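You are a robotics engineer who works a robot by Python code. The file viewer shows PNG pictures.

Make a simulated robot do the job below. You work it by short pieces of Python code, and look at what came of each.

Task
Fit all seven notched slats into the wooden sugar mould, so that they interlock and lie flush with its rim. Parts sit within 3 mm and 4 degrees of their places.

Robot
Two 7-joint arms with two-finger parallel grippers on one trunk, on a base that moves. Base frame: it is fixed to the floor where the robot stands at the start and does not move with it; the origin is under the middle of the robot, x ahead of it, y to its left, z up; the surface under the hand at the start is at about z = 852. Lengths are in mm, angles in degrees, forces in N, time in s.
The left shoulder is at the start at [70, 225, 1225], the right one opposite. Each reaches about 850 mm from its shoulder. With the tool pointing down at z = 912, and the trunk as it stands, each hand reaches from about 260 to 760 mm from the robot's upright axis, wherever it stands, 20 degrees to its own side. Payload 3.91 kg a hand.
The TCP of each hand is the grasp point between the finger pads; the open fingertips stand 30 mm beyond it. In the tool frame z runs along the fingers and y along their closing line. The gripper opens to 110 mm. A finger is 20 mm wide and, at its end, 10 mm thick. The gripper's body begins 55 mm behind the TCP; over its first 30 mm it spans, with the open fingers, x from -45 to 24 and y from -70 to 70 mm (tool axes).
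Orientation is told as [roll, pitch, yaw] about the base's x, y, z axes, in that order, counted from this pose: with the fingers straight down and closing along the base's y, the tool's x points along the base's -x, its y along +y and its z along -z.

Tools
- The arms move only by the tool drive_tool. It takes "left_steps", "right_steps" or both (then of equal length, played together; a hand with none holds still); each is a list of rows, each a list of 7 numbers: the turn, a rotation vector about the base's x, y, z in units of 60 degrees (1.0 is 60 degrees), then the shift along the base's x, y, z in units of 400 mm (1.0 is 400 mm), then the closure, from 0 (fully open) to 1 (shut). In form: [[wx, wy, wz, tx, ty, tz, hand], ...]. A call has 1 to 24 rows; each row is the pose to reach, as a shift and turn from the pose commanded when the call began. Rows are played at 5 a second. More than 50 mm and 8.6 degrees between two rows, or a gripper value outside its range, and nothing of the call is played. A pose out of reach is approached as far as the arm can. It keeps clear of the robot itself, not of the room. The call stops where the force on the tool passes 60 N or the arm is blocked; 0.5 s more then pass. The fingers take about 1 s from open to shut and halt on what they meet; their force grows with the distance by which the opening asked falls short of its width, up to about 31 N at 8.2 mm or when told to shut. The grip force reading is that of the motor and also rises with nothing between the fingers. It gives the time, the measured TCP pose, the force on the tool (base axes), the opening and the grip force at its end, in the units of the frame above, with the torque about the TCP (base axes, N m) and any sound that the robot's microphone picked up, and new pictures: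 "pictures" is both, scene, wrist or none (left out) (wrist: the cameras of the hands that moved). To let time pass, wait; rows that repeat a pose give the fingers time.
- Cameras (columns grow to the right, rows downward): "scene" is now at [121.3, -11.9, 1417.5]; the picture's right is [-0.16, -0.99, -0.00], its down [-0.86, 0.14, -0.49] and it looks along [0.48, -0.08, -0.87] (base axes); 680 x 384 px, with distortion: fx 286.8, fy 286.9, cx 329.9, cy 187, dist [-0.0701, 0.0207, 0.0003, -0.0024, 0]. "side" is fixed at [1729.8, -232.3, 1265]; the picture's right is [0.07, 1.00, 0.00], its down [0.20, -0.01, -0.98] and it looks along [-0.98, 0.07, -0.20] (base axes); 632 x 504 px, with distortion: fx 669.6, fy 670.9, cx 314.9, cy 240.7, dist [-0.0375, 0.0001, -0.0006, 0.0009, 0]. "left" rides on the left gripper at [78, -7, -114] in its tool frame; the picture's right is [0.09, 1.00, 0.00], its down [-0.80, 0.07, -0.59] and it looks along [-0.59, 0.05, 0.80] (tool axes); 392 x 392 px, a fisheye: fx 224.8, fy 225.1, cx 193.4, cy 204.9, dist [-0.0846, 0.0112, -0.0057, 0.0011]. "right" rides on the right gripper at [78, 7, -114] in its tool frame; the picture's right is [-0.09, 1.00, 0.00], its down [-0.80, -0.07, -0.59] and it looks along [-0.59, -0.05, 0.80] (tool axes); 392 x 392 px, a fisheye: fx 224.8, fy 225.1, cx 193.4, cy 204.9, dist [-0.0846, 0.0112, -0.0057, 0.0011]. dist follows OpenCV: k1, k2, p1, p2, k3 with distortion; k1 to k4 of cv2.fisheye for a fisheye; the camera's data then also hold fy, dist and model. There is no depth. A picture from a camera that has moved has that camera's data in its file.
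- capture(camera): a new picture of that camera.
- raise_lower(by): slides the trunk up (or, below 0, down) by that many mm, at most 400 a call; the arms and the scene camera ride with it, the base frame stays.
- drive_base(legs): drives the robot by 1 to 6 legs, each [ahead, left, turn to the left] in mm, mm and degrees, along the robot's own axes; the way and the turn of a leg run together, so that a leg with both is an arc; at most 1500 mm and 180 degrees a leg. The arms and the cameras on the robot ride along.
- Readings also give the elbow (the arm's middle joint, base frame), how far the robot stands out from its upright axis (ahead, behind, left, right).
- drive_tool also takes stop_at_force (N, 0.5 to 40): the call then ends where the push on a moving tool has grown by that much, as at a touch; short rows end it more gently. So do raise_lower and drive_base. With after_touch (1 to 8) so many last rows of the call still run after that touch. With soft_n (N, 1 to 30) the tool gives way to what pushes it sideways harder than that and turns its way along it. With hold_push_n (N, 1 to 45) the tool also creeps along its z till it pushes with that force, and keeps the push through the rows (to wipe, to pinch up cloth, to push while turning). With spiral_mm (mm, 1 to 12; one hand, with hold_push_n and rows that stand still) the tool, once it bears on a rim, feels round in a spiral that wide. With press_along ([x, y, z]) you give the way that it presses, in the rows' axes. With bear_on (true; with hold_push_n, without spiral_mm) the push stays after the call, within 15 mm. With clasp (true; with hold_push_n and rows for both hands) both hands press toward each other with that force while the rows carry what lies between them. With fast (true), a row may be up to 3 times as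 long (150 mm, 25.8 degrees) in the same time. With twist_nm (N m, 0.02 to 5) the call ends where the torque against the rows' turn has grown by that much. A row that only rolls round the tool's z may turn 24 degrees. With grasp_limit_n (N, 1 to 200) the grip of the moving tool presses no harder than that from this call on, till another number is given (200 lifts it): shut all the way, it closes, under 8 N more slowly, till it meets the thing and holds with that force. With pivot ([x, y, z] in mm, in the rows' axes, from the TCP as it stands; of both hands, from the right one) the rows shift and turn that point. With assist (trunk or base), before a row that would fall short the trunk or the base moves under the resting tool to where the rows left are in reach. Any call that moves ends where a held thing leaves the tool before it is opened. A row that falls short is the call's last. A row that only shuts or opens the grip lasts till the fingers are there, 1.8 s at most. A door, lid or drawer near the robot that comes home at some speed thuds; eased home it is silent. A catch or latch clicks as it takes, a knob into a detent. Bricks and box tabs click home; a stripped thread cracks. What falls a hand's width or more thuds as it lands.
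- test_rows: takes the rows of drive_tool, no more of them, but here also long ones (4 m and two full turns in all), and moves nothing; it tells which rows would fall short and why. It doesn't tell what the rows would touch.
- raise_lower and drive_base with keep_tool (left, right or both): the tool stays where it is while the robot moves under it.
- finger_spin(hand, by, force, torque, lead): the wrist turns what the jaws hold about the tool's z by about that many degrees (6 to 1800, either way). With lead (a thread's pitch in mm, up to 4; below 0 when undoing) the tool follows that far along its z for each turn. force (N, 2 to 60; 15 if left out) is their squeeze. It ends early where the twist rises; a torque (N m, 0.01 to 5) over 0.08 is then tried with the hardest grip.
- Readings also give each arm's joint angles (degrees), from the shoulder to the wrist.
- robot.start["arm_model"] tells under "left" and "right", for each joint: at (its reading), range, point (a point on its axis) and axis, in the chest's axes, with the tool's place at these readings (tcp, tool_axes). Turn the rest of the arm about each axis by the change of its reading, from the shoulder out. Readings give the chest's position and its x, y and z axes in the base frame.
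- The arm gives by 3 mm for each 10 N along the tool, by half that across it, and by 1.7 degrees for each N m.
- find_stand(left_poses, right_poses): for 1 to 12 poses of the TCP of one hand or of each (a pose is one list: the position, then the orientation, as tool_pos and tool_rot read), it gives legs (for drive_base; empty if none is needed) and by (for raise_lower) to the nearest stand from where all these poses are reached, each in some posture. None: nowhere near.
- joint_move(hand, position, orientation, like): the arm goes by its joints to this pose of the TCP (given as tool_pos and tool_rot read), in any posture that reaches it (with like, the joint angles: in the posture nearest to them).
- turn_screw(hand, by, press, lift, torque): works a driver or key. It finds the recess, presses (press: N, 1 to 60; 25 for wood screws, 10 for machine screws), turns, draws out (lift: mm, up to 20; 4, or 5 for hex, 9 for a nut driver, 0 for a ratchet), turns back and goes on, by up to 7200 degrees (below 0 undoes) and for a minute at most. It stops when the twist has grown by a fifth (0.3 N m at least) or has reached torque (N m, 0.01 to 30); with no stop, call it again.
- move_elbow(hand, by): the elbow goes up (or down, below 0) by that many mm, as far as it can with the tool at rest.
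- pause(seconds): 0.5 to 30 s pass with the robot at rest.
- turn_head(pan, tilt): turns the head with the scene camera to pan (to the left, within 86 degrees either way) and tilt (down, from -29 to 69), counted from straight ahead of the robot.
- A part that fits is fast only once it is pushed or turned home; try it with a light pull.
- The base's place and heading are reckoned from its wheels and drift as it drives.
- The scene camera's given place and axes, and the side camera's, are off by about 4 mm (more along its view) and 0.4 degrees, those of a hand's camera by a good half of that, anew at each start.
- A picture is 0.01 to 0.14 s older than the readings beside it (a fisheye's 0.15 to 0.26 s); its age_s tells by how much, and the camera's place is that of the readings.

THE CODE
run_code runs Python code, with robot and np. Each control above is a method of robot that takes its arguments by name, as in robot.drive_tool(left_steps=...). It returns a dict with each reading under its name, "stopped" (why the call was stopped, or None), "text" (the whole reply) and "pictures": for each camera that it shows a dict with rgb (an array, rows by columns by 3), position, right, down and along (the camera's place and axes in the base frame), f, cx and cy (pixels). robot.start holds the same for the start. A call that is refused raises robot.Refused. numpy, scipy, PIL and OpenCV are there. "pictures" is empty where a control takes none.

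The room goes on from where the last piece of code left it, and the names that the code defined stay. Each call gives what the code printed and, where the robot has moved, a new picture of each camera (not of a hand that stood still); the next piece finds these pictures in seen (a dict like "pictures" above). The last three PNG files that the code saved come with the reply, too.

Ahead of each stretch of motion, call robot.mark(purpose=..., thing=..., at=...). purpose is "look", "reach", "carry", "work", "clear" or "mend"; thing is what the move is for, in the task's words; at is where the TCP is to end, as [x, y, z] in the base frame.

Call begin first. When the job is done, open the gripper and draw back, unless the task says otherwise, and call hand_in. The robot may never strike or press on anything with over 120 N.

Request:
begin()

```text
The code runs in /workdir/runs/start0.
time: 0.0
left_tool_pos: [486.7, 93.4, 1167.8]
left_tool_rot: [0.1, 0.1, 0.1]
left_force: [-0.1, 0.4, -1.1]
left_wrist_torque: [0.01, 0.0, -0.03]
left_width: 110.1
left_finger_force: 0.1
left_joint angles: [135.5, 19.8, -114.8, 90.5, -83.7, 42.0, 153.5]
left_elbow: [277.2, 312.6, 1427.2]
right_tool_pos: [470.3, -334.9, 1204.6]
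right_tool_rot: [0.1, 0.0, 0.1]
right_force: [0.2, -0.4, 0.2]
right_wrist_torque: [0.02, -0.01, 0.01]
right_width: 110.1
right_finger_force: 0.0
right_joint angles: [-19.3, 144.9, 27.0, 93.7, -81.0, 50.0, 121.1]
right_elbow: [167.9, -390.8, 1454.9]
trunk travel left (down, up): [-720.0, 220.0]
robot x, y, heading: [-0.1, 2.1, 0.1]
stands out: [538.0, 265.0, 383.0, 470.0]
chest position: [5.2, -0.5, 1225.2]
chest axes: [[1.0, 0.0, -0.004], [0.0, 1.0, 0.0009], [0.004, -0.0009, 1.0]]
head pan, tilt: [-9.2, 60.6]
at 0 s; pictures: scene, right, left, side
```

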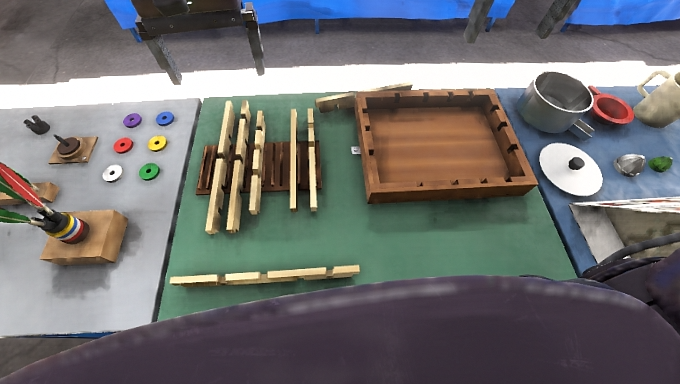

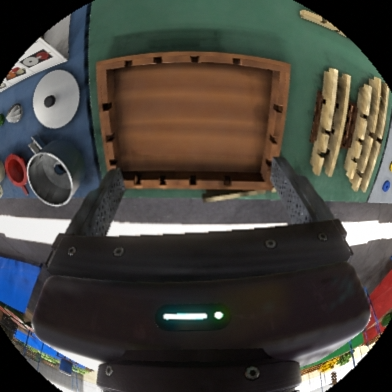

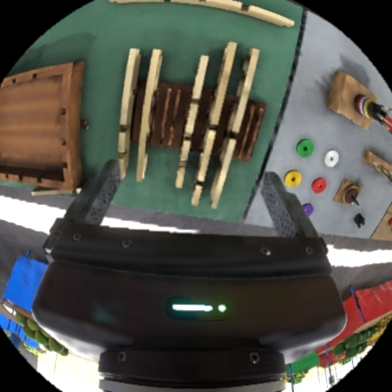

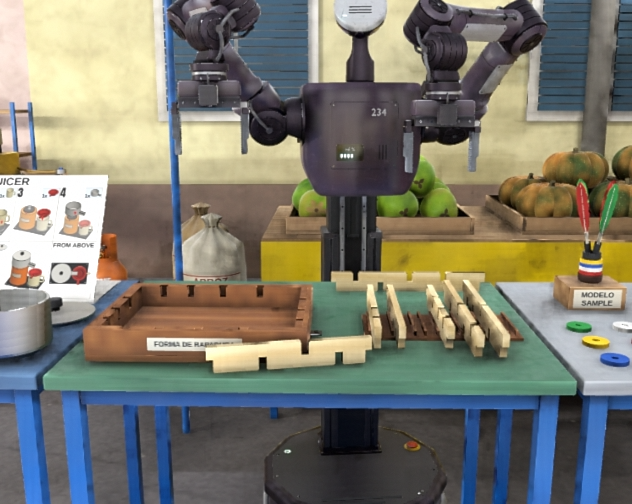

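```python
import cv2, pickle
from PIL import Image
print(robot.start.keys())
P=robot.start['pictures']
for k,v in P.items():
    print(k,{a:(b if a!='rgb' else b.shape) for a,b in v.items()})
def up(pic,box,s,name):
    x0,y0,x1,y1=box
    im=pic['rgb'][y0:y1,x0:x1]
    im=cv2.resize(im,None,fx=s,fy=s,interpolation=cv2.INTER_CUBIC)
    Image.fromarray(im).save(name)
up(P['scene'],(150,70,390,300),5,'a.png')
up(P['scene'],(300,70,560,220),5,'b.png')
up(P['side'],(70,250,540,390),3,'c.png')
print(robot.start['arm_model'])
```

```text
dict_keys(['stopped', 'text', 'time', 'left_tool_pos', 'left_tool_rot', 'left_force', 'left_wrist_torque', 'left_width', 'left_finger_force', 'left_joint angles', 'left_elbow', 'right_tool_pos', 'right_tool_rot', 'right_force', 'right_wrist_torque', 'right_width', 'right_finger_force', 'right_joint angles', 'right_elbow', 'trunk travel left (down, up)', 'robot x, y, heading', 'stands out', 'chest position', 'chest axes', 'head pan, tilt', 'pictures', 'arm_model'])
scene {'position': array([ 121.3,  -11.9, 1417.5]), 'right': array([-1.600e-01, -9.871e-01, -3.000e-04]), 'down': array([-0.8619,  0.1398, -0.4875]), 'along': array([ 0.4812, -0.0778, -0.8731]), 'f': 286.8, 'cx': 329.9, 'cy': 187.0, 'fy': 286.9, 'dist': array([-0.0701,  0.0207,  0.0003, -0.0024,  0.    ]), 'model': 'radial', 'age_s': 0.031, 'rgb': (384, 680, 3)}
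right {'position': array([ 392. , -327.9, 1318.1]), 'right': array([0.089 , 0.996 , 0.0015]), 'down': array([ 0.8021, -0.0726,  0.5928]), 'along': array([ 0.5906, -0.0516, -0.8053]), 'f': 224.8, 'cx': 193.4, 'cy': 204.9, 'fy': 225.1, 'dist': array([-0.0846,  0.0112, -0.0057,  0.0011]), 'model': 'fisheye', 'age_s': 0.221, 'rgb': (392, 392, 3)}
left {'position': array([ 410. ,   87.8, 1282.1]), 'right': array([-8.980e-02,  9.959e-01, -1.000e-04]), 'down': array([0.8013, 0.0723, 0.594 ]), 'along': array([ 0.5915,  0.0532, -0.8045]), 'f': 224.8, 'cx': 193.4, 'cy': 204.9, 'fy': 225.1, 'dist': array([-0.0846,  0.0112, -0.0057,  0.0011]), 'model': 'fisheye', 'age_s': 0.177, 'rgb': (392, 392, 3)}
side {'position': array([1729.8, -232.3, 1265. ]), 'right': array([0.0734, 0.9973, 0.    ]), 'down': array([ 0.1989, -0.0146, -0.9799]), 'along': array([-0.9773,  0.0719, -0.1994]), 'f': 669.6, 'cx': 314.9, 'cy': 240.7, 'fy': 670.9, 'dist': array([-0.0375,  0.0001, -0.0006,  0.0009,  0.    ]), 'model': 'radial', 'age_s': 0.014, 'rgb': (504, 632, 3)}
{'left': {'at': [135.54, 19.84, -114.81, 90.48, -83.73, 41.96, 153.46], 'range': [[-66.0, 170.0], [-23.0, 147.0], [-147.0, 147.0], [2.0, 144.0], [-84.0, 84.0], [-115.0, 115.0], [-172.0, 172.0]], 'point': [[65.1, 156.1, 0.3], [65.1, 226.1, 0.3], [124.2, 256.7, 60.9], [272.3, 311.0, 200.9], [430.9, 73.5, 192.5], [476.1, 95.9, 137.0], [476.5, 95.9, 82.0]], 'axis': [[0.0, -1.0, 0.0009], [-0.7165, 0.0006, 0.6976], [-0.6561, -0.3401, -0.6737], [0.551, 0.3941, -0.7356], [-0.6605, -0.3328, -0.673], [-0.4468, 0.8946, -0.004], [-0.0071, 0.0009, 1.0]], 'slides': [False, False, False, False, False, False, False], 'tcp': [477.5, 95.7, -53.0], 'tool_axes': [[-1.0, 0.0, -0.0071], [0.0, 1.0, -0.0009], [0.0071, -0.0009, -1.0]]}, 'right': {'at': [-19.32, 144.92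, 27.05, 93.66, -81.04, 50.05, 121.12], 'range': [[-66.0, 170.0], [-23.0, 147.0], [-147.0, 147.0], [2.0, 144.0], [-84.0, 84.0], [-115.0, 115.0], [-172.0, 172.0]], 'point': [[65.1, -153.9, 0.6], [65.1, -223.9, 0.7], [89.2, -275.6, 70.3], [164.0, -388.7, 231.9], [429.3, -283.4, 220.5], [459.4, -332.7, 172.6], [459.8, -332.7, 117.6]], 'axis': [[0.0, -1.0, 0.0009], [-0.945, 0.0003, 0.3271], [0.2677, -0.5741, 0.7738], [-0.2623, 0.7294, 0.6319], [0.3263, -0.5492, 0.7694], [0.8562, 0.5166, 0.0056], [0.0071, -0.0008, -1.0]], 'slides': [False, False, False, False, False, False, False], 'tcp': [460.7, -332.8, -17.4], 'tool_axes': [[-1.0, 0.0003, -0.0071], [0.0003, 1.0, -0.0008], [0.0071, -0.0008, -1.0]]}}
at 0 s; pictures: a.png, b.png, c.png
```

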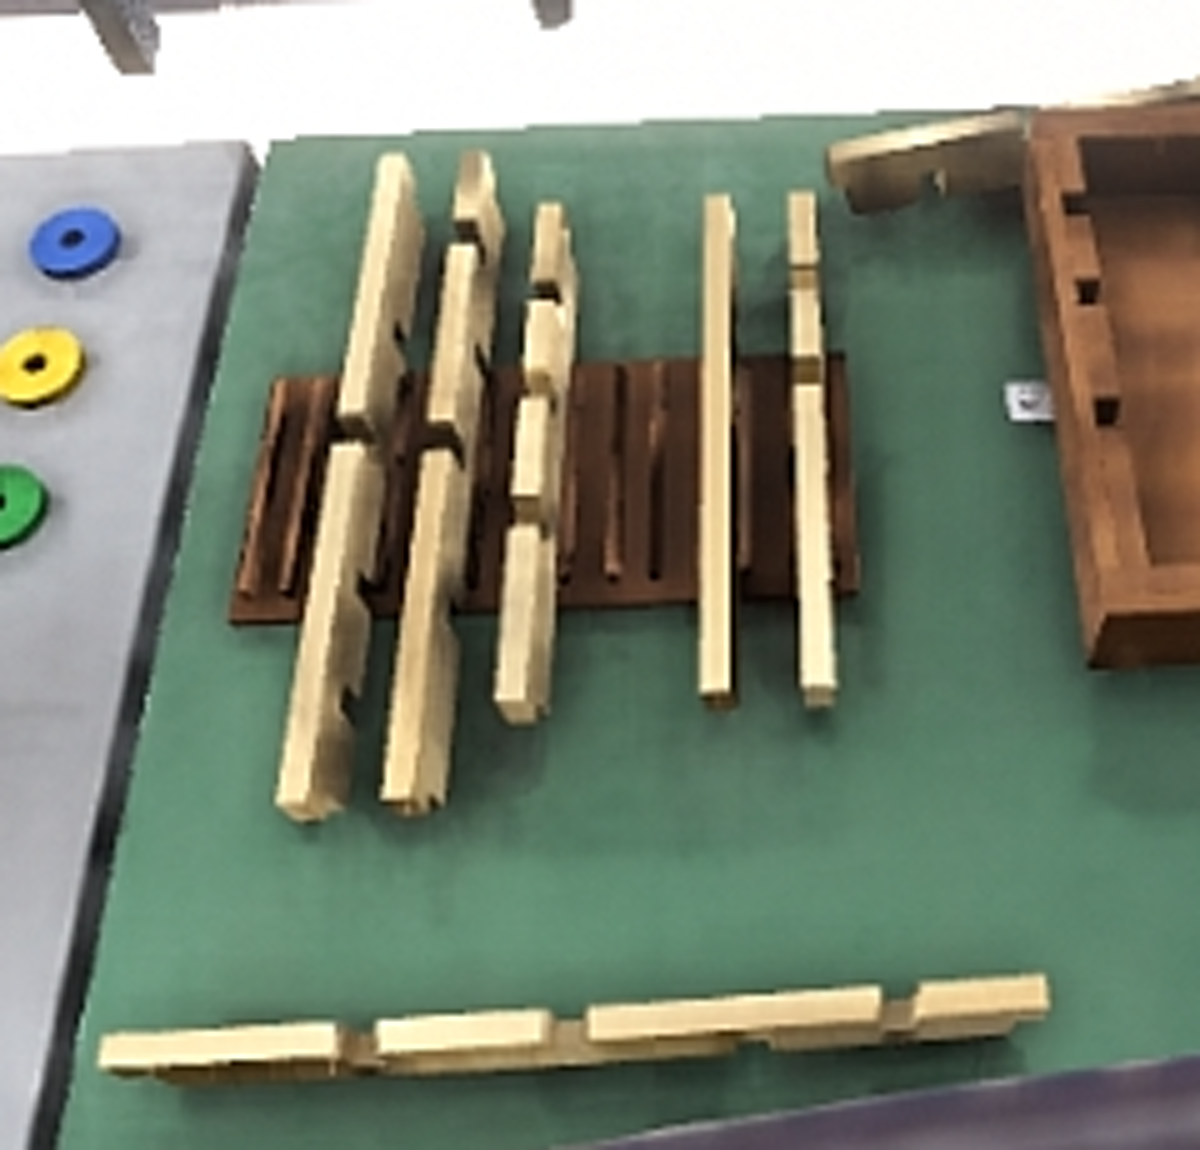

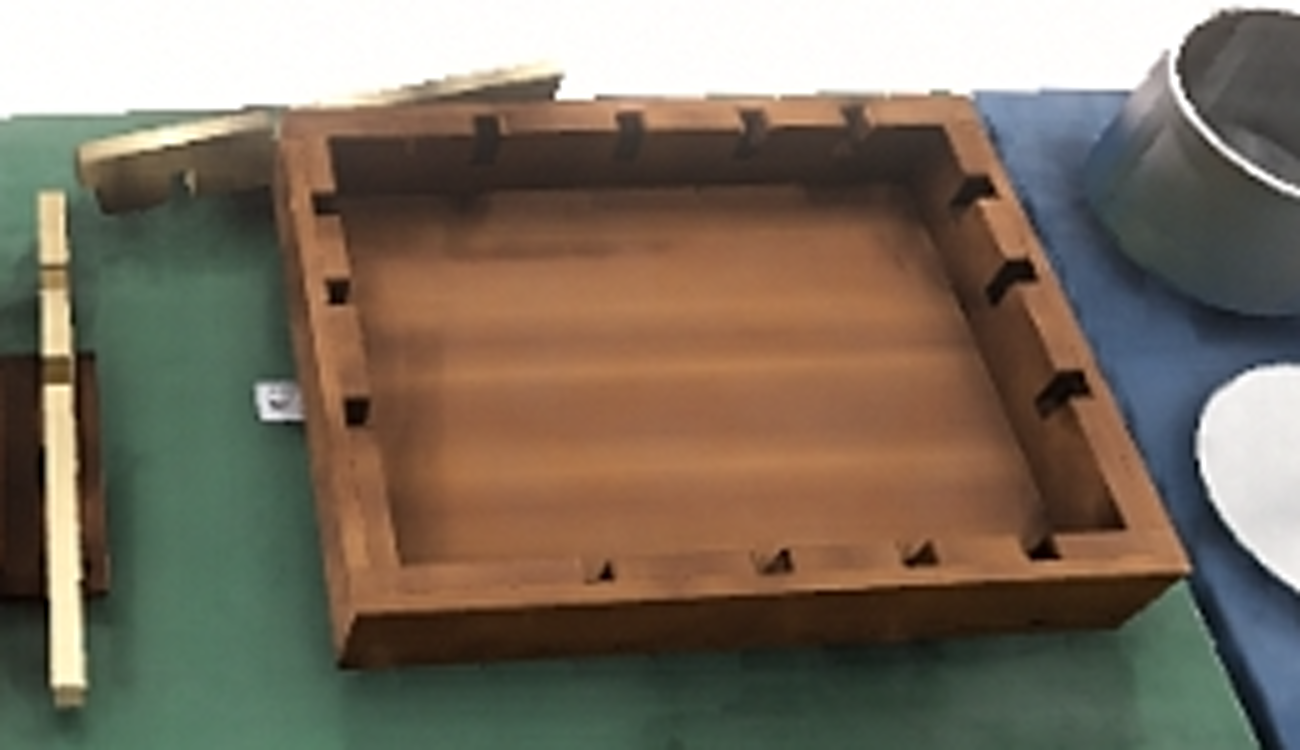

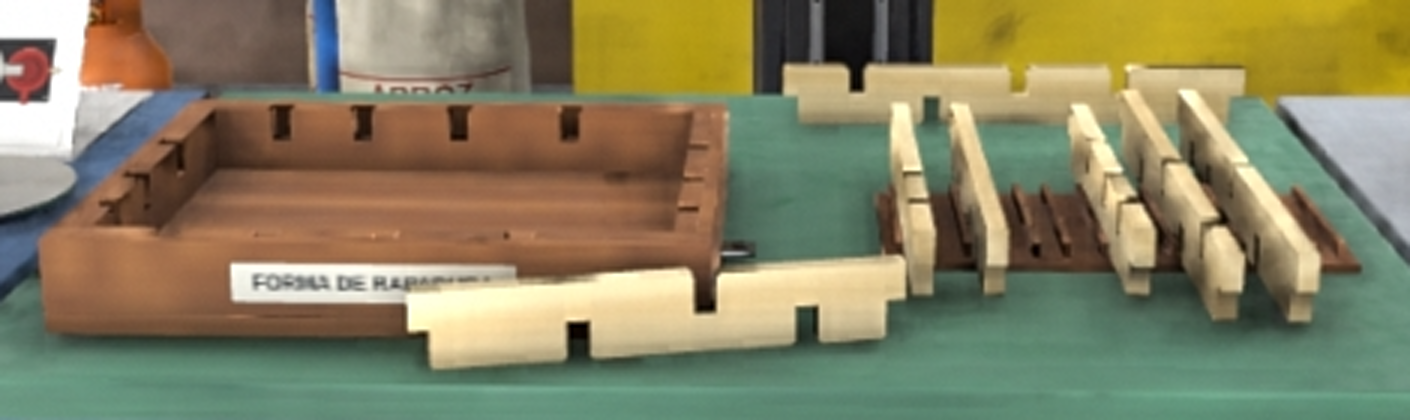

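```python
def Kmat(p): return np.array([[p['f'],0,p['cx']],[0,p['fy'],p['cy']],[0,0,1.]])
def Rcam(p):
    R=np.array([p['right'],p['down'],p['along']],float)
    U,_,Vt=np.linalg.svd(R); return U@Vt
def proj(p,X):
    X=np.atleast_2d(np.asarray(X,float))
    C=(X-p['position'])@Rcam(p).T
    d=p['dist']
    if p['model']=='fisheye':
        r=np.hypot(C[:,0],C[:,1]); th=np.arctan2(r,C[:,2])
        td=th*(1+d[0]*th**2+d[1]*th**4+d[2]*th**6+d[3]*th**8)
        s=td/np.maximum(r,1e-9); x=C[:,0]*s; y=C[:,1]*s
    else:
        a=C[:,0]/C[:,2]; b=C[:,1]/C[:,2]; r2=a*a+b*b
        k=1+d[0]*r2+d[1]*r2**2+d[4]*r2**3
        x=a*k+2*d[2]*a*b+d[3]*(r2+2*a*a); y=b*k+d[2]*(r2+2*b*b)+2*d[3]*a*b
    return np.stack([p['f']*x+p['cx'],p['fy']*y+p['cy']],1)
def ray(p,uv):
    uv=np.asarray(uv,float).reshape(-1,1,2)
    if p['model']=='fisheye':
        n=cv2.fisheye.undistortPoints(uv,Kmat(p),np.array(p['dist']).reshape(4,1))
    else:
        n=cv2.undistortPointsIter(uv,Kmat(p),np.array(p['dist']),None,None,(3,50,1e-9))
    n=n.reshape(-1,2); v=np.c_[n,np.ones(len(n))]@Rcam(p)
    return v/np.linalg.norm(v,axis=1)[:,None]
def onz(p,uv,z):
    v=ray(p,uv); t=(z-p['position'][2])/v[:,2]
    return p['position']+v*t[:,None]
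def tri(obs):
    A=np.zeros((3,3));b=np.zeros(3)
    for p,uv in obs:
        v=ray(p,uv)[0]; M=np.eye(3)-np.outer(v,v); A+=M; b+=M@p['position']
    X=np.linalg.solve(A,b)
    return X,[np.round(proj(p,X)[0]-uv,1) for p,uv in obs]
def ortho(p,z,xr,yr,s=3,name=None,grid=50):
    # picture: up = +x, left = +y
    xs=np.arange(xr[1],xr[0],-1/s); ys=np.arange(yr[1],yr[0],-1/s)
    X,Y=np.meshgrid(xs,ys,indexing='ij')
    uv=proj(p,np.c_[X.ravel(),Y.ravel(),np.full(X.size,z)]).astype(np.float32)
    im=cv2.remap(p['rgb'],uv[:,0].reshape(X.shape),uv[:,1].reshape(X.shape),cv2.INTER_CUBIC)
    if grid:
        for x in range(int(np.ceil(xr[0]/grid))*grid,int(xr[1]),grid):
            r=int((xr[1]-x)*s); cv2.line(im,(0,r),(12,r),(255,255,0),1); cv2.putText(im,str(x),(14,r+4),0,0.45,(255,255,0),1)
            for y in range(int(np.ceil(yr[0]/grid))*grid,int(yr[1]),grid):
                cv2.drawMarker(im,(int((yr[1]-y)*s),r),(0,255,255),cv2.MARKER_CROSS,7,1)
        for y in range(int(np.ceil(yr[0]/grid))*grid,int(yr[1]),grid):
            c=int((yr[1]-y)*s); cv2.putText(im,str(y),(c-14,14),0,0.45,(255,255,0),1)
    if name: Image.fromarray(im).save(name)
    return im
up(P['left'],(90,0,310,220),5,'a.png')
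up(P['right'],(80,30,392,220),4,'b.png')
up(P['side'],(320,260,540,370),7,'c.png')
```

```text
at 0 s; pictures: a.png, b.png, c.png
```

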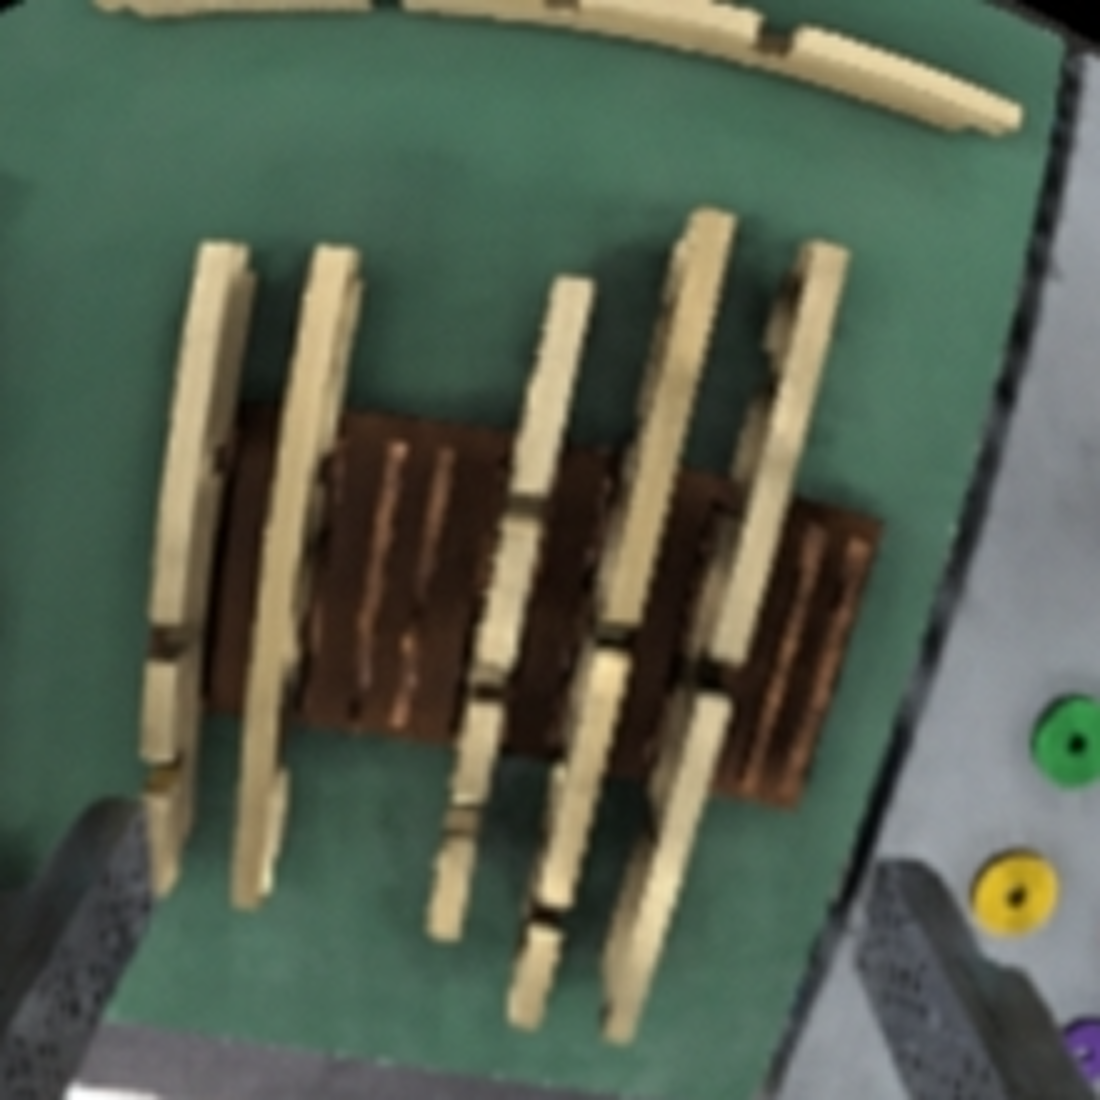

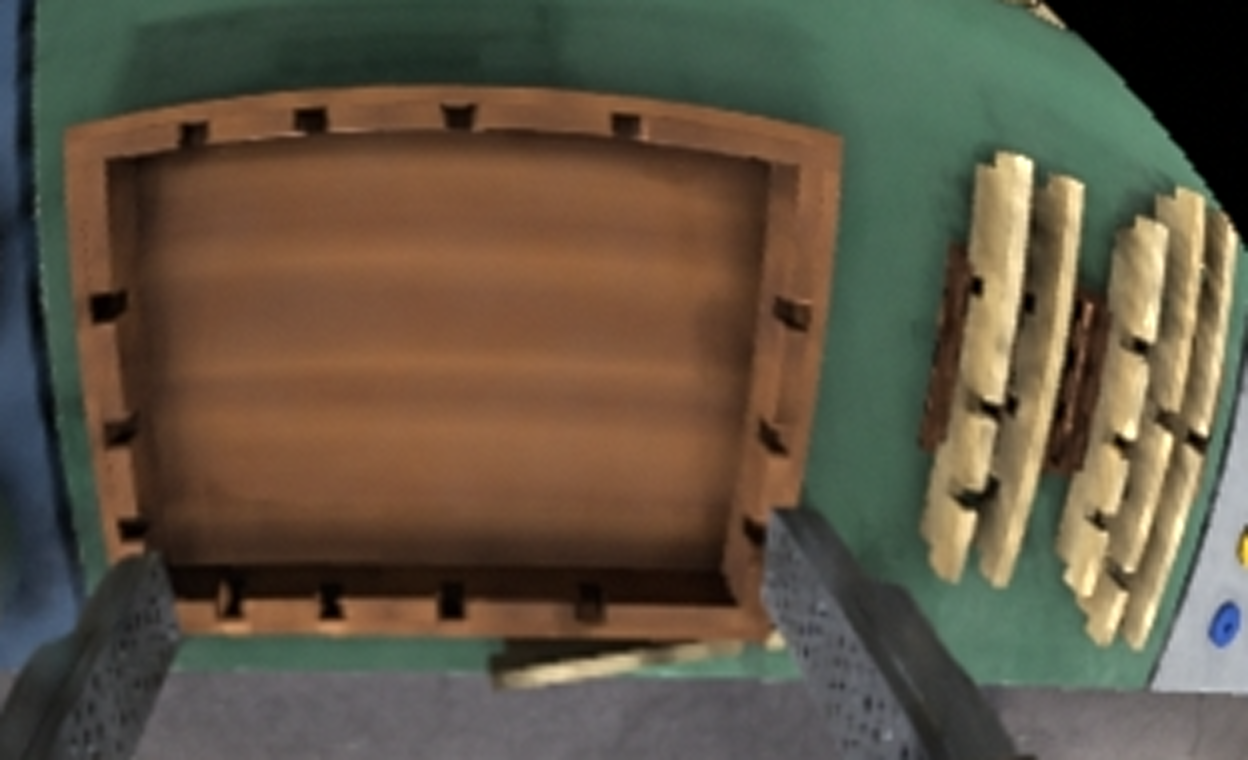

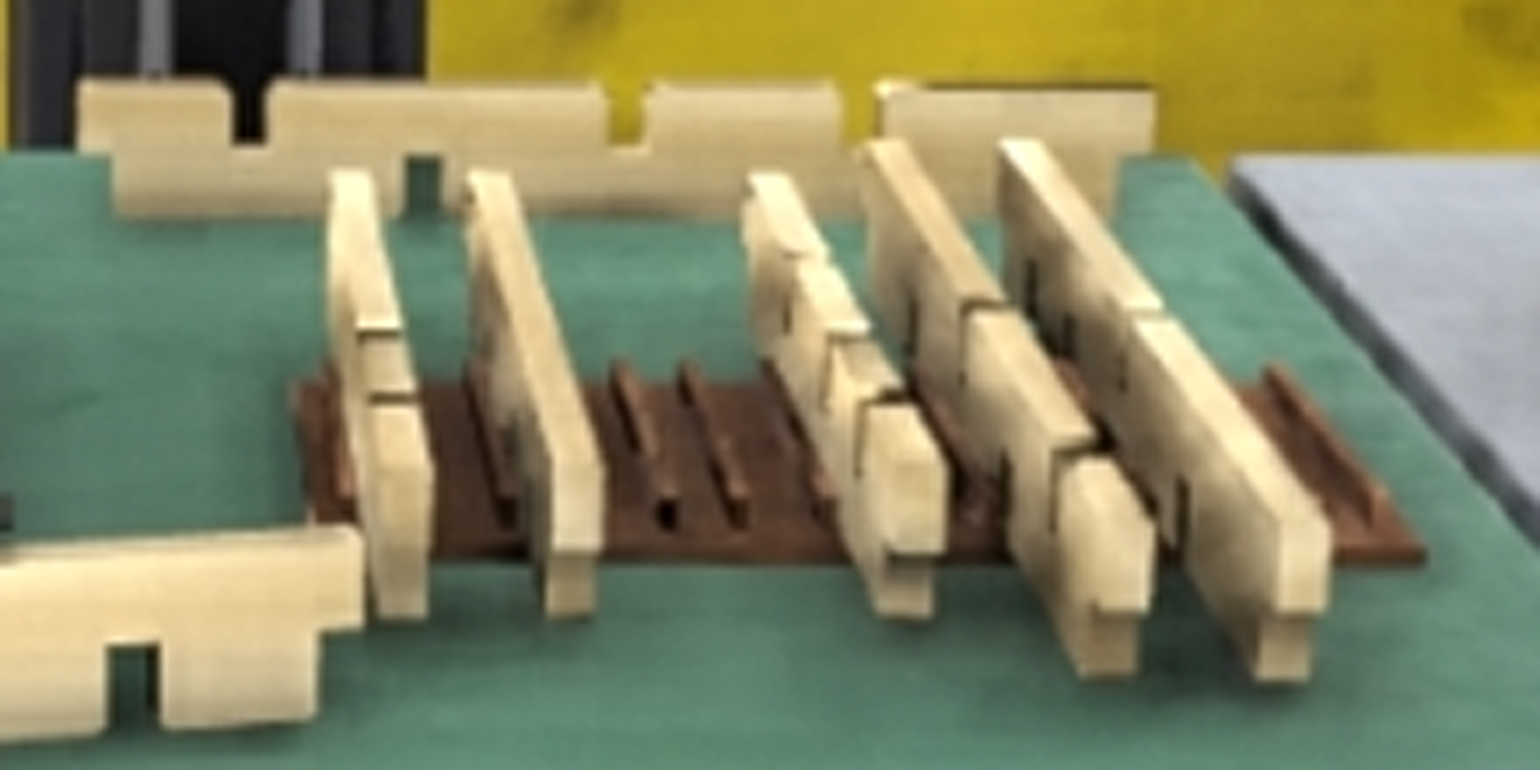

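```python
def px(U,V,x0,y0,s): return np.array([x0+(U+.5)/s-.5,y0+(V+.5)/s-.5])
S,L,R,D=P['scene'],P['left'],P['right'],P['side']
sa=lambda U,V:px(U,V,150,70,5); sb=lambda U,V:px(U,V,300,70,5); dc=lambda U,V:px(U,V,70,250,3)
la=lambda U,V:px(U,V,90,0,5); rb=lambda U,V:px(U,V,80,30,4); d7=lambda U,V:px(U,V,320,260,7)
np.set_printoptions(precision=1,suppress=True,linewidth=160)
print('NL',tri([(S,sb(357,612)),(R,rb(843,135)),(D,dc(727,105))]))
print('NR',tri([(S,sb(1189,571)),(R,rb(65,131)),(D,dc(200,100))]))
print('FR',tri([(S,sb(969,97)),(D,dc(41,232))]))
print('FL',tri([(S,sb(279,110)),(D,dc(722,238))]))
for n,s_,l_,d_ in [('1n',(819,686),(224,243),(350,172)),('2n',(716,692),(336,247),(488,172)),('3n',(512,698),(574,278),(766,174)),('4n',(398,798),(715,210),(886,141)),('5n',(293,802),(827,243),(1020,141)),
 ('1f',(801,192),(160,895),(405,460)),('2f',(717,196),(246,908),(578,462)),('3f',(549,204),(444,938),(918,462)),('4f',(473,152),(524,1028),(1125,518)),('5f',(393,155),(618,1040),(1303,520))]:
    print(n,tri([(S,sa(*s_)),(L,la(*l_)),(D,d7(*d_))]))
ortho(S,902,(180,780),(-500,320),1.8,'a.png')
ortho(R,908,(340,780),(-500,-50),3,'b.png')
ortho(L,908,(180,720),(-80,320),2.5,'c.png')
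```

```text
NL (array([ 380.3, -138.7,  897.9]), [array([-0.3,  1. ]), array([-0.6,  0.8]), array([ 0.2, -0.8])])
NR (array([ 343.3, -509.2,  896.6]), [array([1.7, 0. ]), array([1.8, 0. ]), array([-0.4,  0. ])])
FR (array([ 635. , -541.1,  897.7]), [array([ 0.9, -0.5]), array([1.1, 0.9])])
FL (array([ 672.1, -164.7,  900.4]), [array([-1. ,  0.2]), array([-1.6, -0.3])])
1n (array([373.1, -17.2, 891.8]), [array([-0.7, -0.8]), array([-0.2, -0.9]), array([-0.3,  0.5])])
2n (array([376.9,  23.7, 892.2]), [array([-0.5, -0.8]), array([ 0.4, -0.8]), array([-0.6,  0.4])])
3n (array([386.1, 105.5, 892.7]), [array([-0.5, -0.4]), array([ 0.9, -0.1]), array([-1.2,  0.3])])
4n (array([350.7, 151.2, 892.1]), [array([-0.4, -0.7]), array([ 1.5, -0.1]), array([-1.5,  0.5])])
5n (array([355.2, 192. , 892.2]), [array([-0.2, -0.6]), array([1.8, 0.2]), array([-1.6,  0.6])])
1f (array([641.9, -43.7, 892.4]), [array([-0.7, -0.1]), array([-1.2, -0.2]), array([0.4, 0.4])])
2f (array([645.8,  -3.2, 892.8]), [array([-0.3, -0.2]), array([ 0.2, -0.1]), array([-0.6,  0.1])])
3f (array([653.9,  79.6, 893.2]), [array([-0.2, -0.2]), array([ 0.3, -0. ]), array([-0.6,  0.1])])
4f (array([697.3, 117. , 892.8]), [array([-0.2, -0.1]), array([0.6, 0.2]), array([-1.1,  0.2])])
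5f (array([701.7, 158.5, 892.4]), [array([-0.4,  0.3]), array([0.4, 0.7]), array([-1.3,  0.3])])
at 0 s; pictures: a.png, b.png, c.png
```

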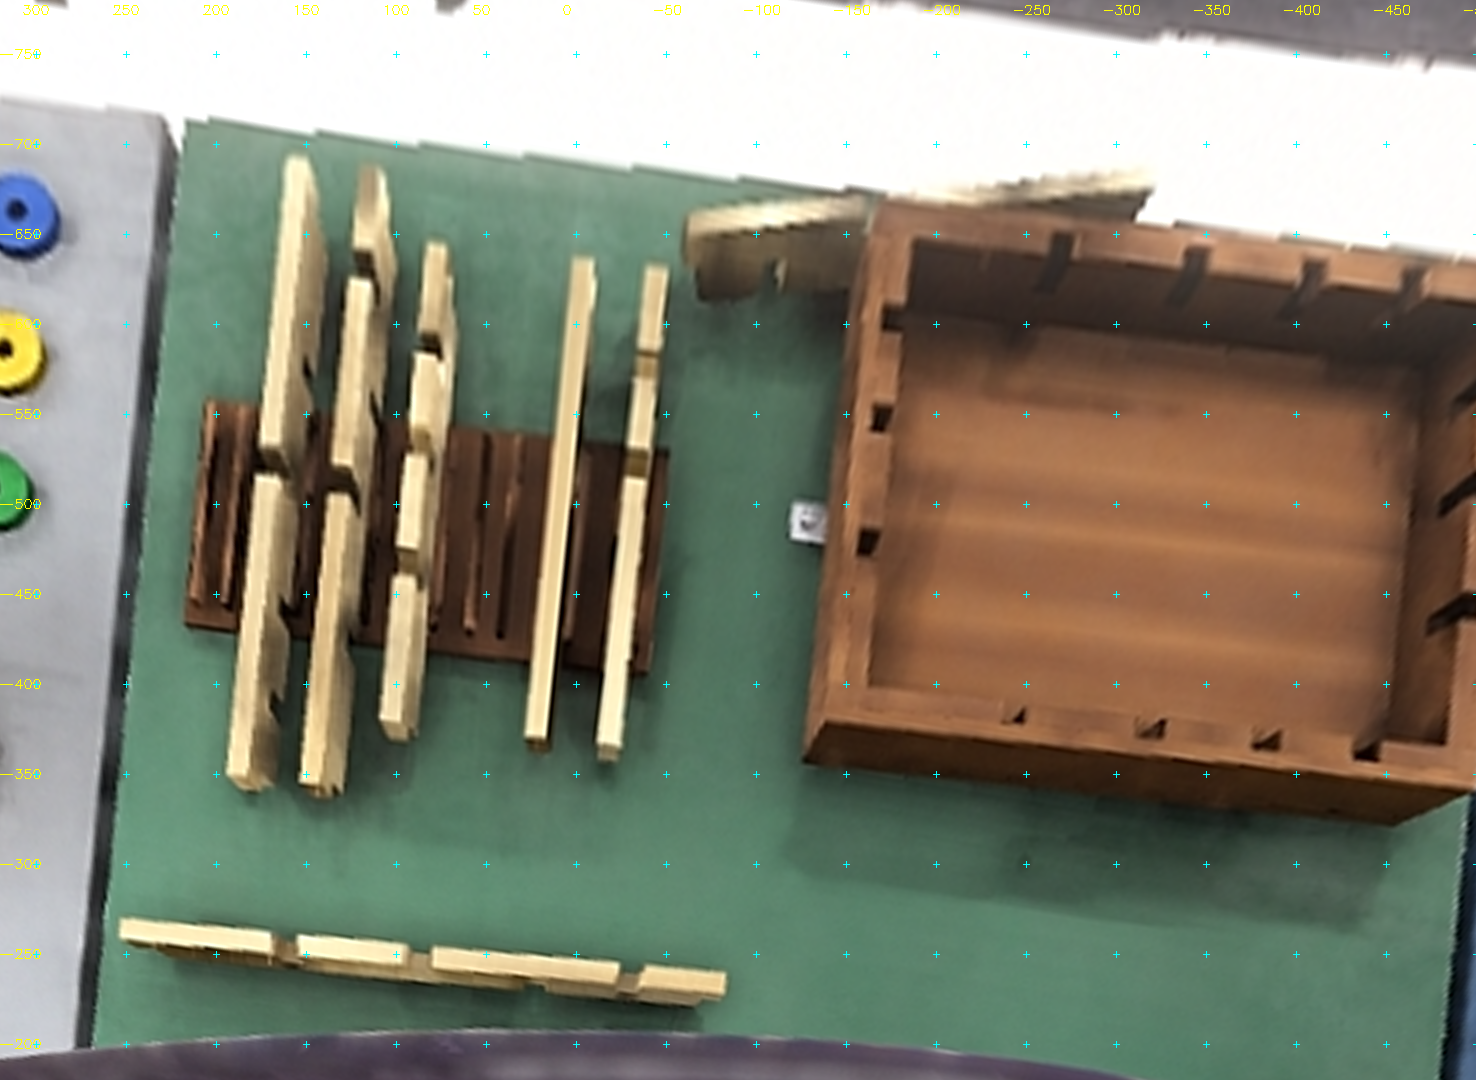

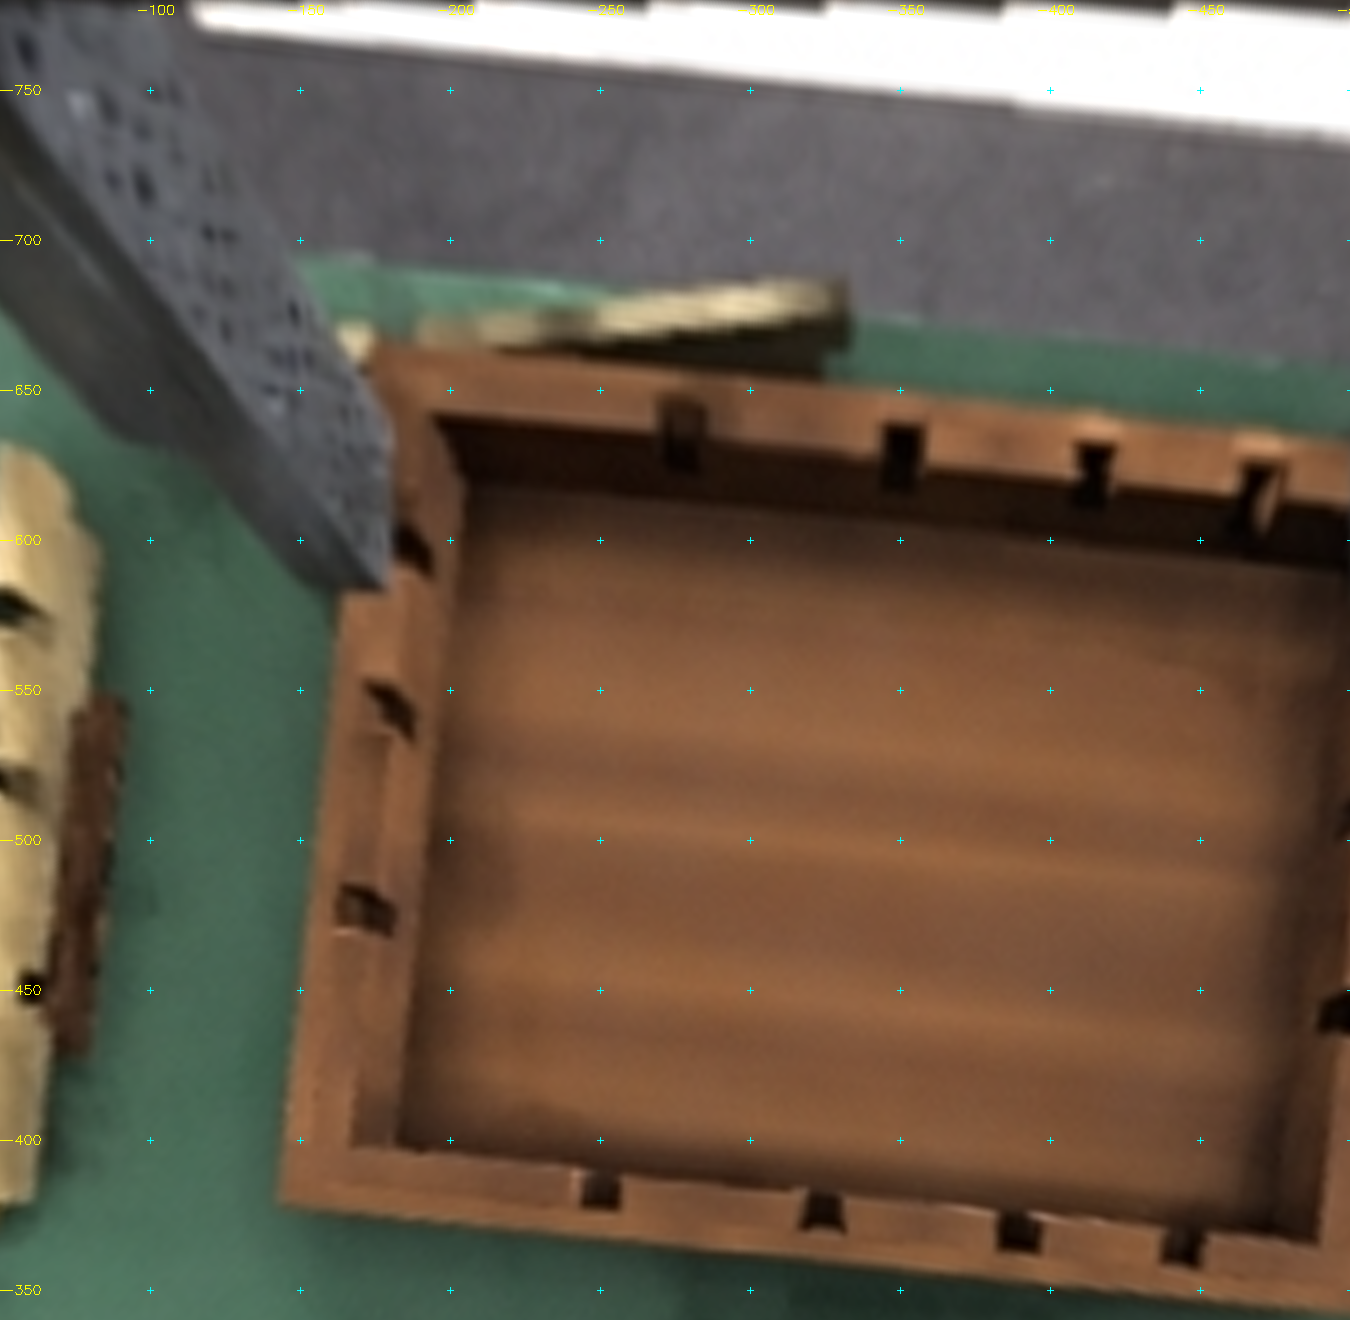

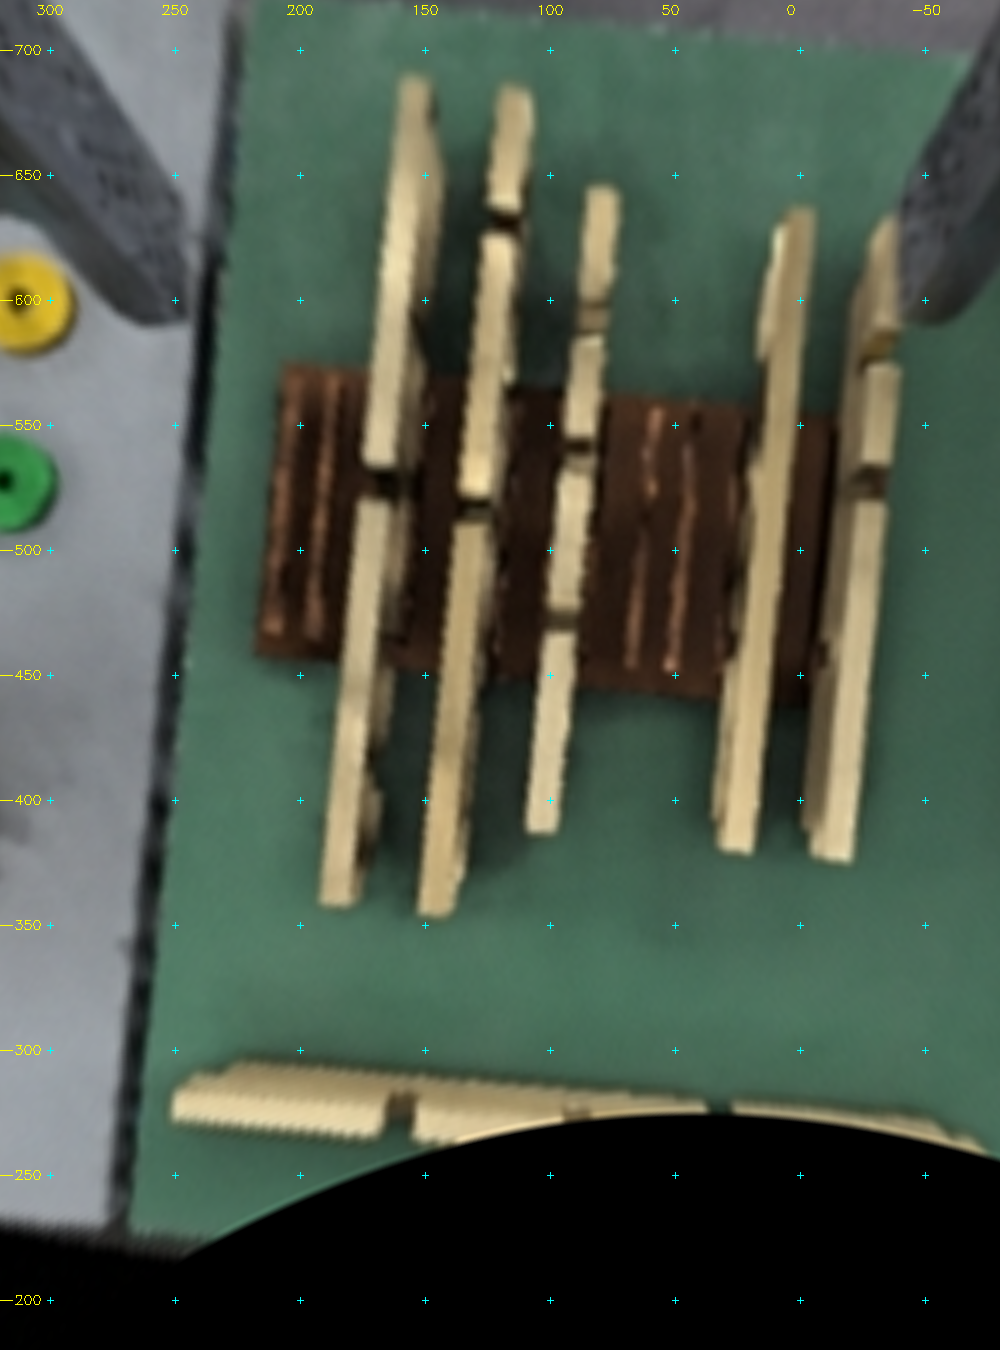

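```python
from scipy.spatial.transform import Rotation as Rot
from scipy.optimize import least_squares
from scipy.ndimage import map_coordinates, gaussian_filter
import copy
Q=dict(mx=507.5,my=-338.5,mp=-5.75,mz=898.,Ao=146.5,Bo=186.5,w=23.,pd=12.,pw=14.,pc=2.,H=44.,zt=843.,
 r1=-45.,r2=24.,r3=80.,c1=80.,c2=5.,c3=-59.,c4=-116.,t=12.,Ls=135.,Ll=174.,tab=12.,nw=13.,nc=1.5,mrx=0.,mry=0.)
for n,(x,y,p,z) in {1:(507.5,-30.5,-5.7,892.3),2:(511.3,10.3,-5.7,892.3),3:(520,92.5,-5.7,892.3),4:(524,134,174.3,892.3),5:(528.4,175.2,-5.7,892.3),6:(685,-196,95.3,887),7:(252,88,85,887)}.items():
    Q.update({f'x{n}':x,f'y{n}':y,f'p{n}':p,f'z{n}':z})
for c in ['scene','side','left','right']:
    for k in range(6): Q[f'{c}{k}']=0.
NOT={1:'duu',2:'ddd',3:'uuu',6:'dud',4:'dudu',5:'dudd',7:'uudu'}
def Rz(d): return Rot.from_euler('z',d,degrees=True).as_matrix()
def slat_geo(q,n):
    nt=NOT[n]; long_=len(nt)==4
    Lh=q['Ll'] if long_ else q['Ls']; H=q['H']; t=q['t']/2; w=q['nw']/2; c=q['nc']
    pos=[q[f'c{i+1}'] for i in range(4)] if long_ else [q[f'r{i+1}'] for i in range(3)]
    ups=sorted([p for p,k in zip(pos,nt) if k=='u']); dn=sorted([p for p,k in zip(pos,nt) if k=='d'])
    pl=[(-Lh,0)]
    for p in ups: pl+=[(p-w-c,0),(p-w,-2*c),(p-w,-H/2),(p+w,-H/2),(p+w,-2*c),(p+w+c,0)]
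    Lb=Lh-q['tab']
    pl+=[(Lh,0),(Lh,-H/2),(Lb,-H/2),(Lb,-H)]
    for p in dn[::-1]: pl+=[(p+w+c,-H),(p+w,-H+2*c),(p+w,-H/2),(p-w,-H/2),(p-w,-H+2*c),(p-w-c,-H)]
    pl+=[(-Lb,-H),(-Lb,-H/2),(-Lh,-H/2)]
    E=[]
    for i in range(len(pl)):
        a,b=pl[i],pl[(i+1)%len(pl)]
        E+=[[(a[0],t,a[1]),(b[0],t,b[1])],[(a[0],-t,a[1]),(b[0],-t,b[1])],[(a[0],-t,a[1]),(a[0],t,a[1])]]
    B=[]
    xs=[-Lh]+[v for p in ups for v in (p-w,p+w)]+[Lh]
    for i in range(0,len(xs),2): B.append([(xs[i],-t,-H/2),(xs[i+1],t,0)])
    xs=[-Lb]+[v for p in dn for v in (p-w,p+w)]+[Lb]
    for i in range(0,len(xs),2): B.append([(xs[i],-t,-H),(xs[i+1],t,-H/2)])
    return np.array(E,float),np.array(B,float)
def mould_geo(q):
    Ao,Bo,w,pd,pw,H,c=q['Ao'],q['Bo'],q['w'],q['pd'],q['pw']/2,q['H'],q['pc']; Ai,Bi=Ao-w,Bo-w; zb=q['zt']-q['mz']
    E=[];B=[[(-Ao,-Bo,zb),(Ao,Bo,-H)]]
    rows=sorted(q[f'r{i}'] for i in (1,2,3)); cols=sorted(q[f'c{i}'] for i in (1,2,3,4))
    for ax,(No,Ni,To,Ti,ps) in enumerate([(Ao,Ai,Bo,Bi,cols),(Bo,Bi,Ao,Ai,rows)]):
        for s in (1,-1):
            f=(lambda n,t,z:(s*n,t,z)) if ax==0 else (lambda n,t,z:(t,s*n,z))
            def box(a,b):
                a=np.array(a);b=np.array(b);B.append([np.minimum(a,b),np.maximum(a,b)])
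            E+=[[f(No,-To,0),f(No,To,0)],[f(No,-To,zb),f(No,To,zb)],[f(Ni,-Ti,-H),f(Ni,Ti,-H)]]
            if ax==0: E+=[[f(No,To,0),f(No,To,zb)],[f(No,-To,0),f(No,-To,zb)]]
            ts=[-Ti]+[v for p in ps for v in (p-pw-c,p+pw+c)]+[Ti]
            for i in range(0,len(ts),2): E.append([f(Ni,ts[i],0),f(Ni,ts[i+1],0)])
            ts=[-To]+[v for p in ps for v in (p-pw,p+pw)]+[To]
            for i in range(0,len(ts),2): box(f(Ni,ts[i],-H/2),f(No,ts[i+1],0))
            box(f(Ni,-To,zb),f(No,To,-H/2)); box(f(Ni+pd,-To,zb),f(No,To,0))
            for p in ps:
                E+=[[f(Ni+pd,p-pw,0),f(Ni+pd,p+pw,0)],[f(Ni,p-pw,-H/2),f(Ni,p+pw,-H/2)]]
                for g in (1,-1):
                    E+=[[f(Ni,p+g*pw,-2*c),f(Ni,p+g*pw,-H/2)],[f(Ni,p+g*(pw+c),0),f(Ni+pd,p+g*(pw+c),0)]]
    return np.array(E,float),np.array(B,float)
R0=np.diag([-1.,1,-1])
def toolR(rot): return Rot.from_euler('xyz',rot,degrees=True).as_matrix()@R0
SLOT={3:('c',3),7:('r',1),1:('c',1),4:('r',3),6:('c',4),5:('r',2),2:('c',2)}
def mould_pose(q): return Rot.from_euler('xyz',[q['mrx'],q['mry'],q['mp']],degrees=True).as_matrix(),np.array([q['mx'],q['my'],q['mz']])
def goal_pose(q,n):
    Rm,Tm=mould_pose(q); k,i=SLOT[n]
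    if k=='c': return Rm,Tm+Rm@[0,q[f'c{i}'],0]
    return Rm@Rz(90),Tm+Rm@[q[f'r{i}'],0,0]
def obj_pose(q,v,o):
    if o=='m': return mould_pose(q)
    st=v['state'].get(o,'start')
    if st=='start': return Rz(q[f'p{o}']),np.array([q[f'x{o}'],q[f'y{o}'],q[f'z{o}']])
    if st=='placed':
        Rg,Tg=goal_pose(q,o)
        return Rg@Rot.from_euler('xyz',[0,q.get(f'gt{o}',0),q.get(f'gp{o}',0)],degrees=True).as_matrix(),Tg+Rg@[q.get(f'gx{o}',0),q.get(f'gy{o}',0),q.get(f'gz{o}',0)]
    Rt=Rot.from_euler('xyz',v['rot'],degrees=True).as_matrix()   # held: hand frame with z up
    return Rt@Rot.from_euler('xyz',[q[f'hr{o}'],q[f'ht{o}'],q[f'hp{o}']],degrees=True).as_matrix(),np.array(v['pos'])+Rt@[q[f'hx{o}'],q[f'hy{o}'],q[f'hz{o}']]
def geo(q,o): return mould_geo(q) if o=='m' else slat_geo(q,o)
def camq(q,v):
    p=v['pic']; c=v['cam']; Rc=Rcam(p)
    d=np.array([q[f'{c}{k}']+q.get(f"v{v['id']}_{k}",0) for k in range(6)])
    R2=Rot.from_rotvec(np.radians(d[3:])).as_matrix().T@Rc
    o=dict(p); o['position']=p['position']+Rc.T@d[:3]; o['right'],o['down'],o['along']=R2
    return o
OBJ=['m',1,2,3,4,5,6,7]
def world_edges(q,v,o):
    Ro,To=obj_pose(q,v,o); return geo(q,o)[0]@Ro.T+To
def visible(q,v,X,eps=0.25):
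    C=camq(q,v)['position']; vis=np.ones(len(X),bool)
    for o in OBJ:
        Ro,To=obj_pose(q,v,o); B=geo(q,o)[1]
        c=(C-To)@Ro; x=(X-To)@Ro; d=x-c; d[np.abs(d)<1e-9]=1e-9
        ln=np.linalg.norm(d,axis=1)
        for lo,hi in B:
            t1=(lo+0.02-c)/d; t2=(hi-0.02-c)/d
            tn=np.minimum(t1,t2).max(1); tf=np.maximum(t1,t2).min(1)
            vis&=~((tn<tf)&(tn<1-eps/ln)&(tf>0))
    return vis
def samples(q,v,o,step=2.5,margin=1.5):
    E=world_edges(q,v,o); p=camq(q,v); idx=[];ts=[]
    for i,(a,b) in enumerate(E):
        tt=np.linspace(0,1,25); uv=proj(p,a+(b-a)*tt[:,None]); s=np.r_[0,np.cumsum(np.linalg.norm(np.diff(uv,axis=0),axis=1))]
        if s[-1]<2*margin or s[-1]>3000: continue
        k=max(1,int((s[-1]-2*margin)/step)+1)
        ss=np.linspace(margin,s[-1]-margin,k) if k>1 else [s[-1]/2]
        ts+=list(np.interp(ss,s,tt)); idx+=[i]*k
    idx=np.array(idx,int);ts=np.array(ts)
    if len(idx)==0: return idx,ts,np.zeros((0,2)),np.zeros((0,2))
    X=E[idx,0]+(E[idx,1]-E[idx,0])*ts[:,None]
    uv=proj(p,X); dd=E[idx,1]-E[idx,0]; dd/=np.linalg.norm(dd,axis=1)[:,None]
    tg=proj(p,X+0.2*dd)-uv; tg/=np.linalg.norm(tg,axis=1)[:,None]+1e-12
    h,w=p['rgb'].shape[:2]
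    ok=(uv[:,0]>3)&(uv[:,0]<w-4)&(uv[:,1]>3)&(uv[:,1]<h-4)&(((X-p['position'])@p['along'])>5)
    ok&=visible(q,v,X)
    if v.get('mask') is not None:
        ok&=v['mask'][np.clip(uv[:,1].round().astype(int),0,h-1),np.clip(uv[:,0].round().astype(int),0,w-1)]>0
    return idx[ok],ts[ok],uv[ok],np.c_[-tg[:,1],tg[:,0]][ok]
def overlay(q,v,box=None,s=4,name='a.png',objs=OBJ):
    p=v['pic']; h,w=p['rgb'].shape[:2]
    x0,y0,x1,y1=box or (0,0,w,h)
    im=cv2.resize(p['rgb'][y0:y1,x0:x1],None,fx=s,fy=s,interpolation=cv2.INTER_CUBIC)
    for o in objs:
        _,_,uv,_=samples(q,v,o,step=4/s,margin=0.1)
        for u in uv:
            U=((u-[x0,y0])+.5)*s-.5
            cv2.circle(im,(int(round(U[0]*8)),int(round(U[1]*8))),6,(0,255,255) if o=='m' else (255,0,0),-1,cv2.LINE_AA,3)
    if name: Image.fromarray(im).save(name)
    return im
def wrist_mask_open():
    m=np.zeros((392,392),np.uint8); cv2.circle(m,(194,203),212,1,-1)
    cv2.fillPoly(m,[np.array([(0,392),(0,300),(40,225),(75,180),(105,153),(128,155),(130,185),(112,222),(255,222),(255,175),(275,150),(300,170),(345,220),(392,300),(392,392)])],0)
    return m
V=[dict(id=0,cam='scene',pic=S,state={}),dict(id=1,cam='side',pic=D,state={}),dict(id=2,cam='left',pic=L,state={},mask=wrist_mask_open()),dict(id=3,cam='right',pic=R,state={},mask=wrist_mask_open())]
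overlay(Q,V[0],(160,70,550,300),4,'a.png');overlay(Q,V[1],(70,255,540,385),4,'b.png');overlay(Q,V[3],(80,0,392,220),4,'c.png');
```

```text
at 0 s; pictures: a.png, b.png, c.png
```

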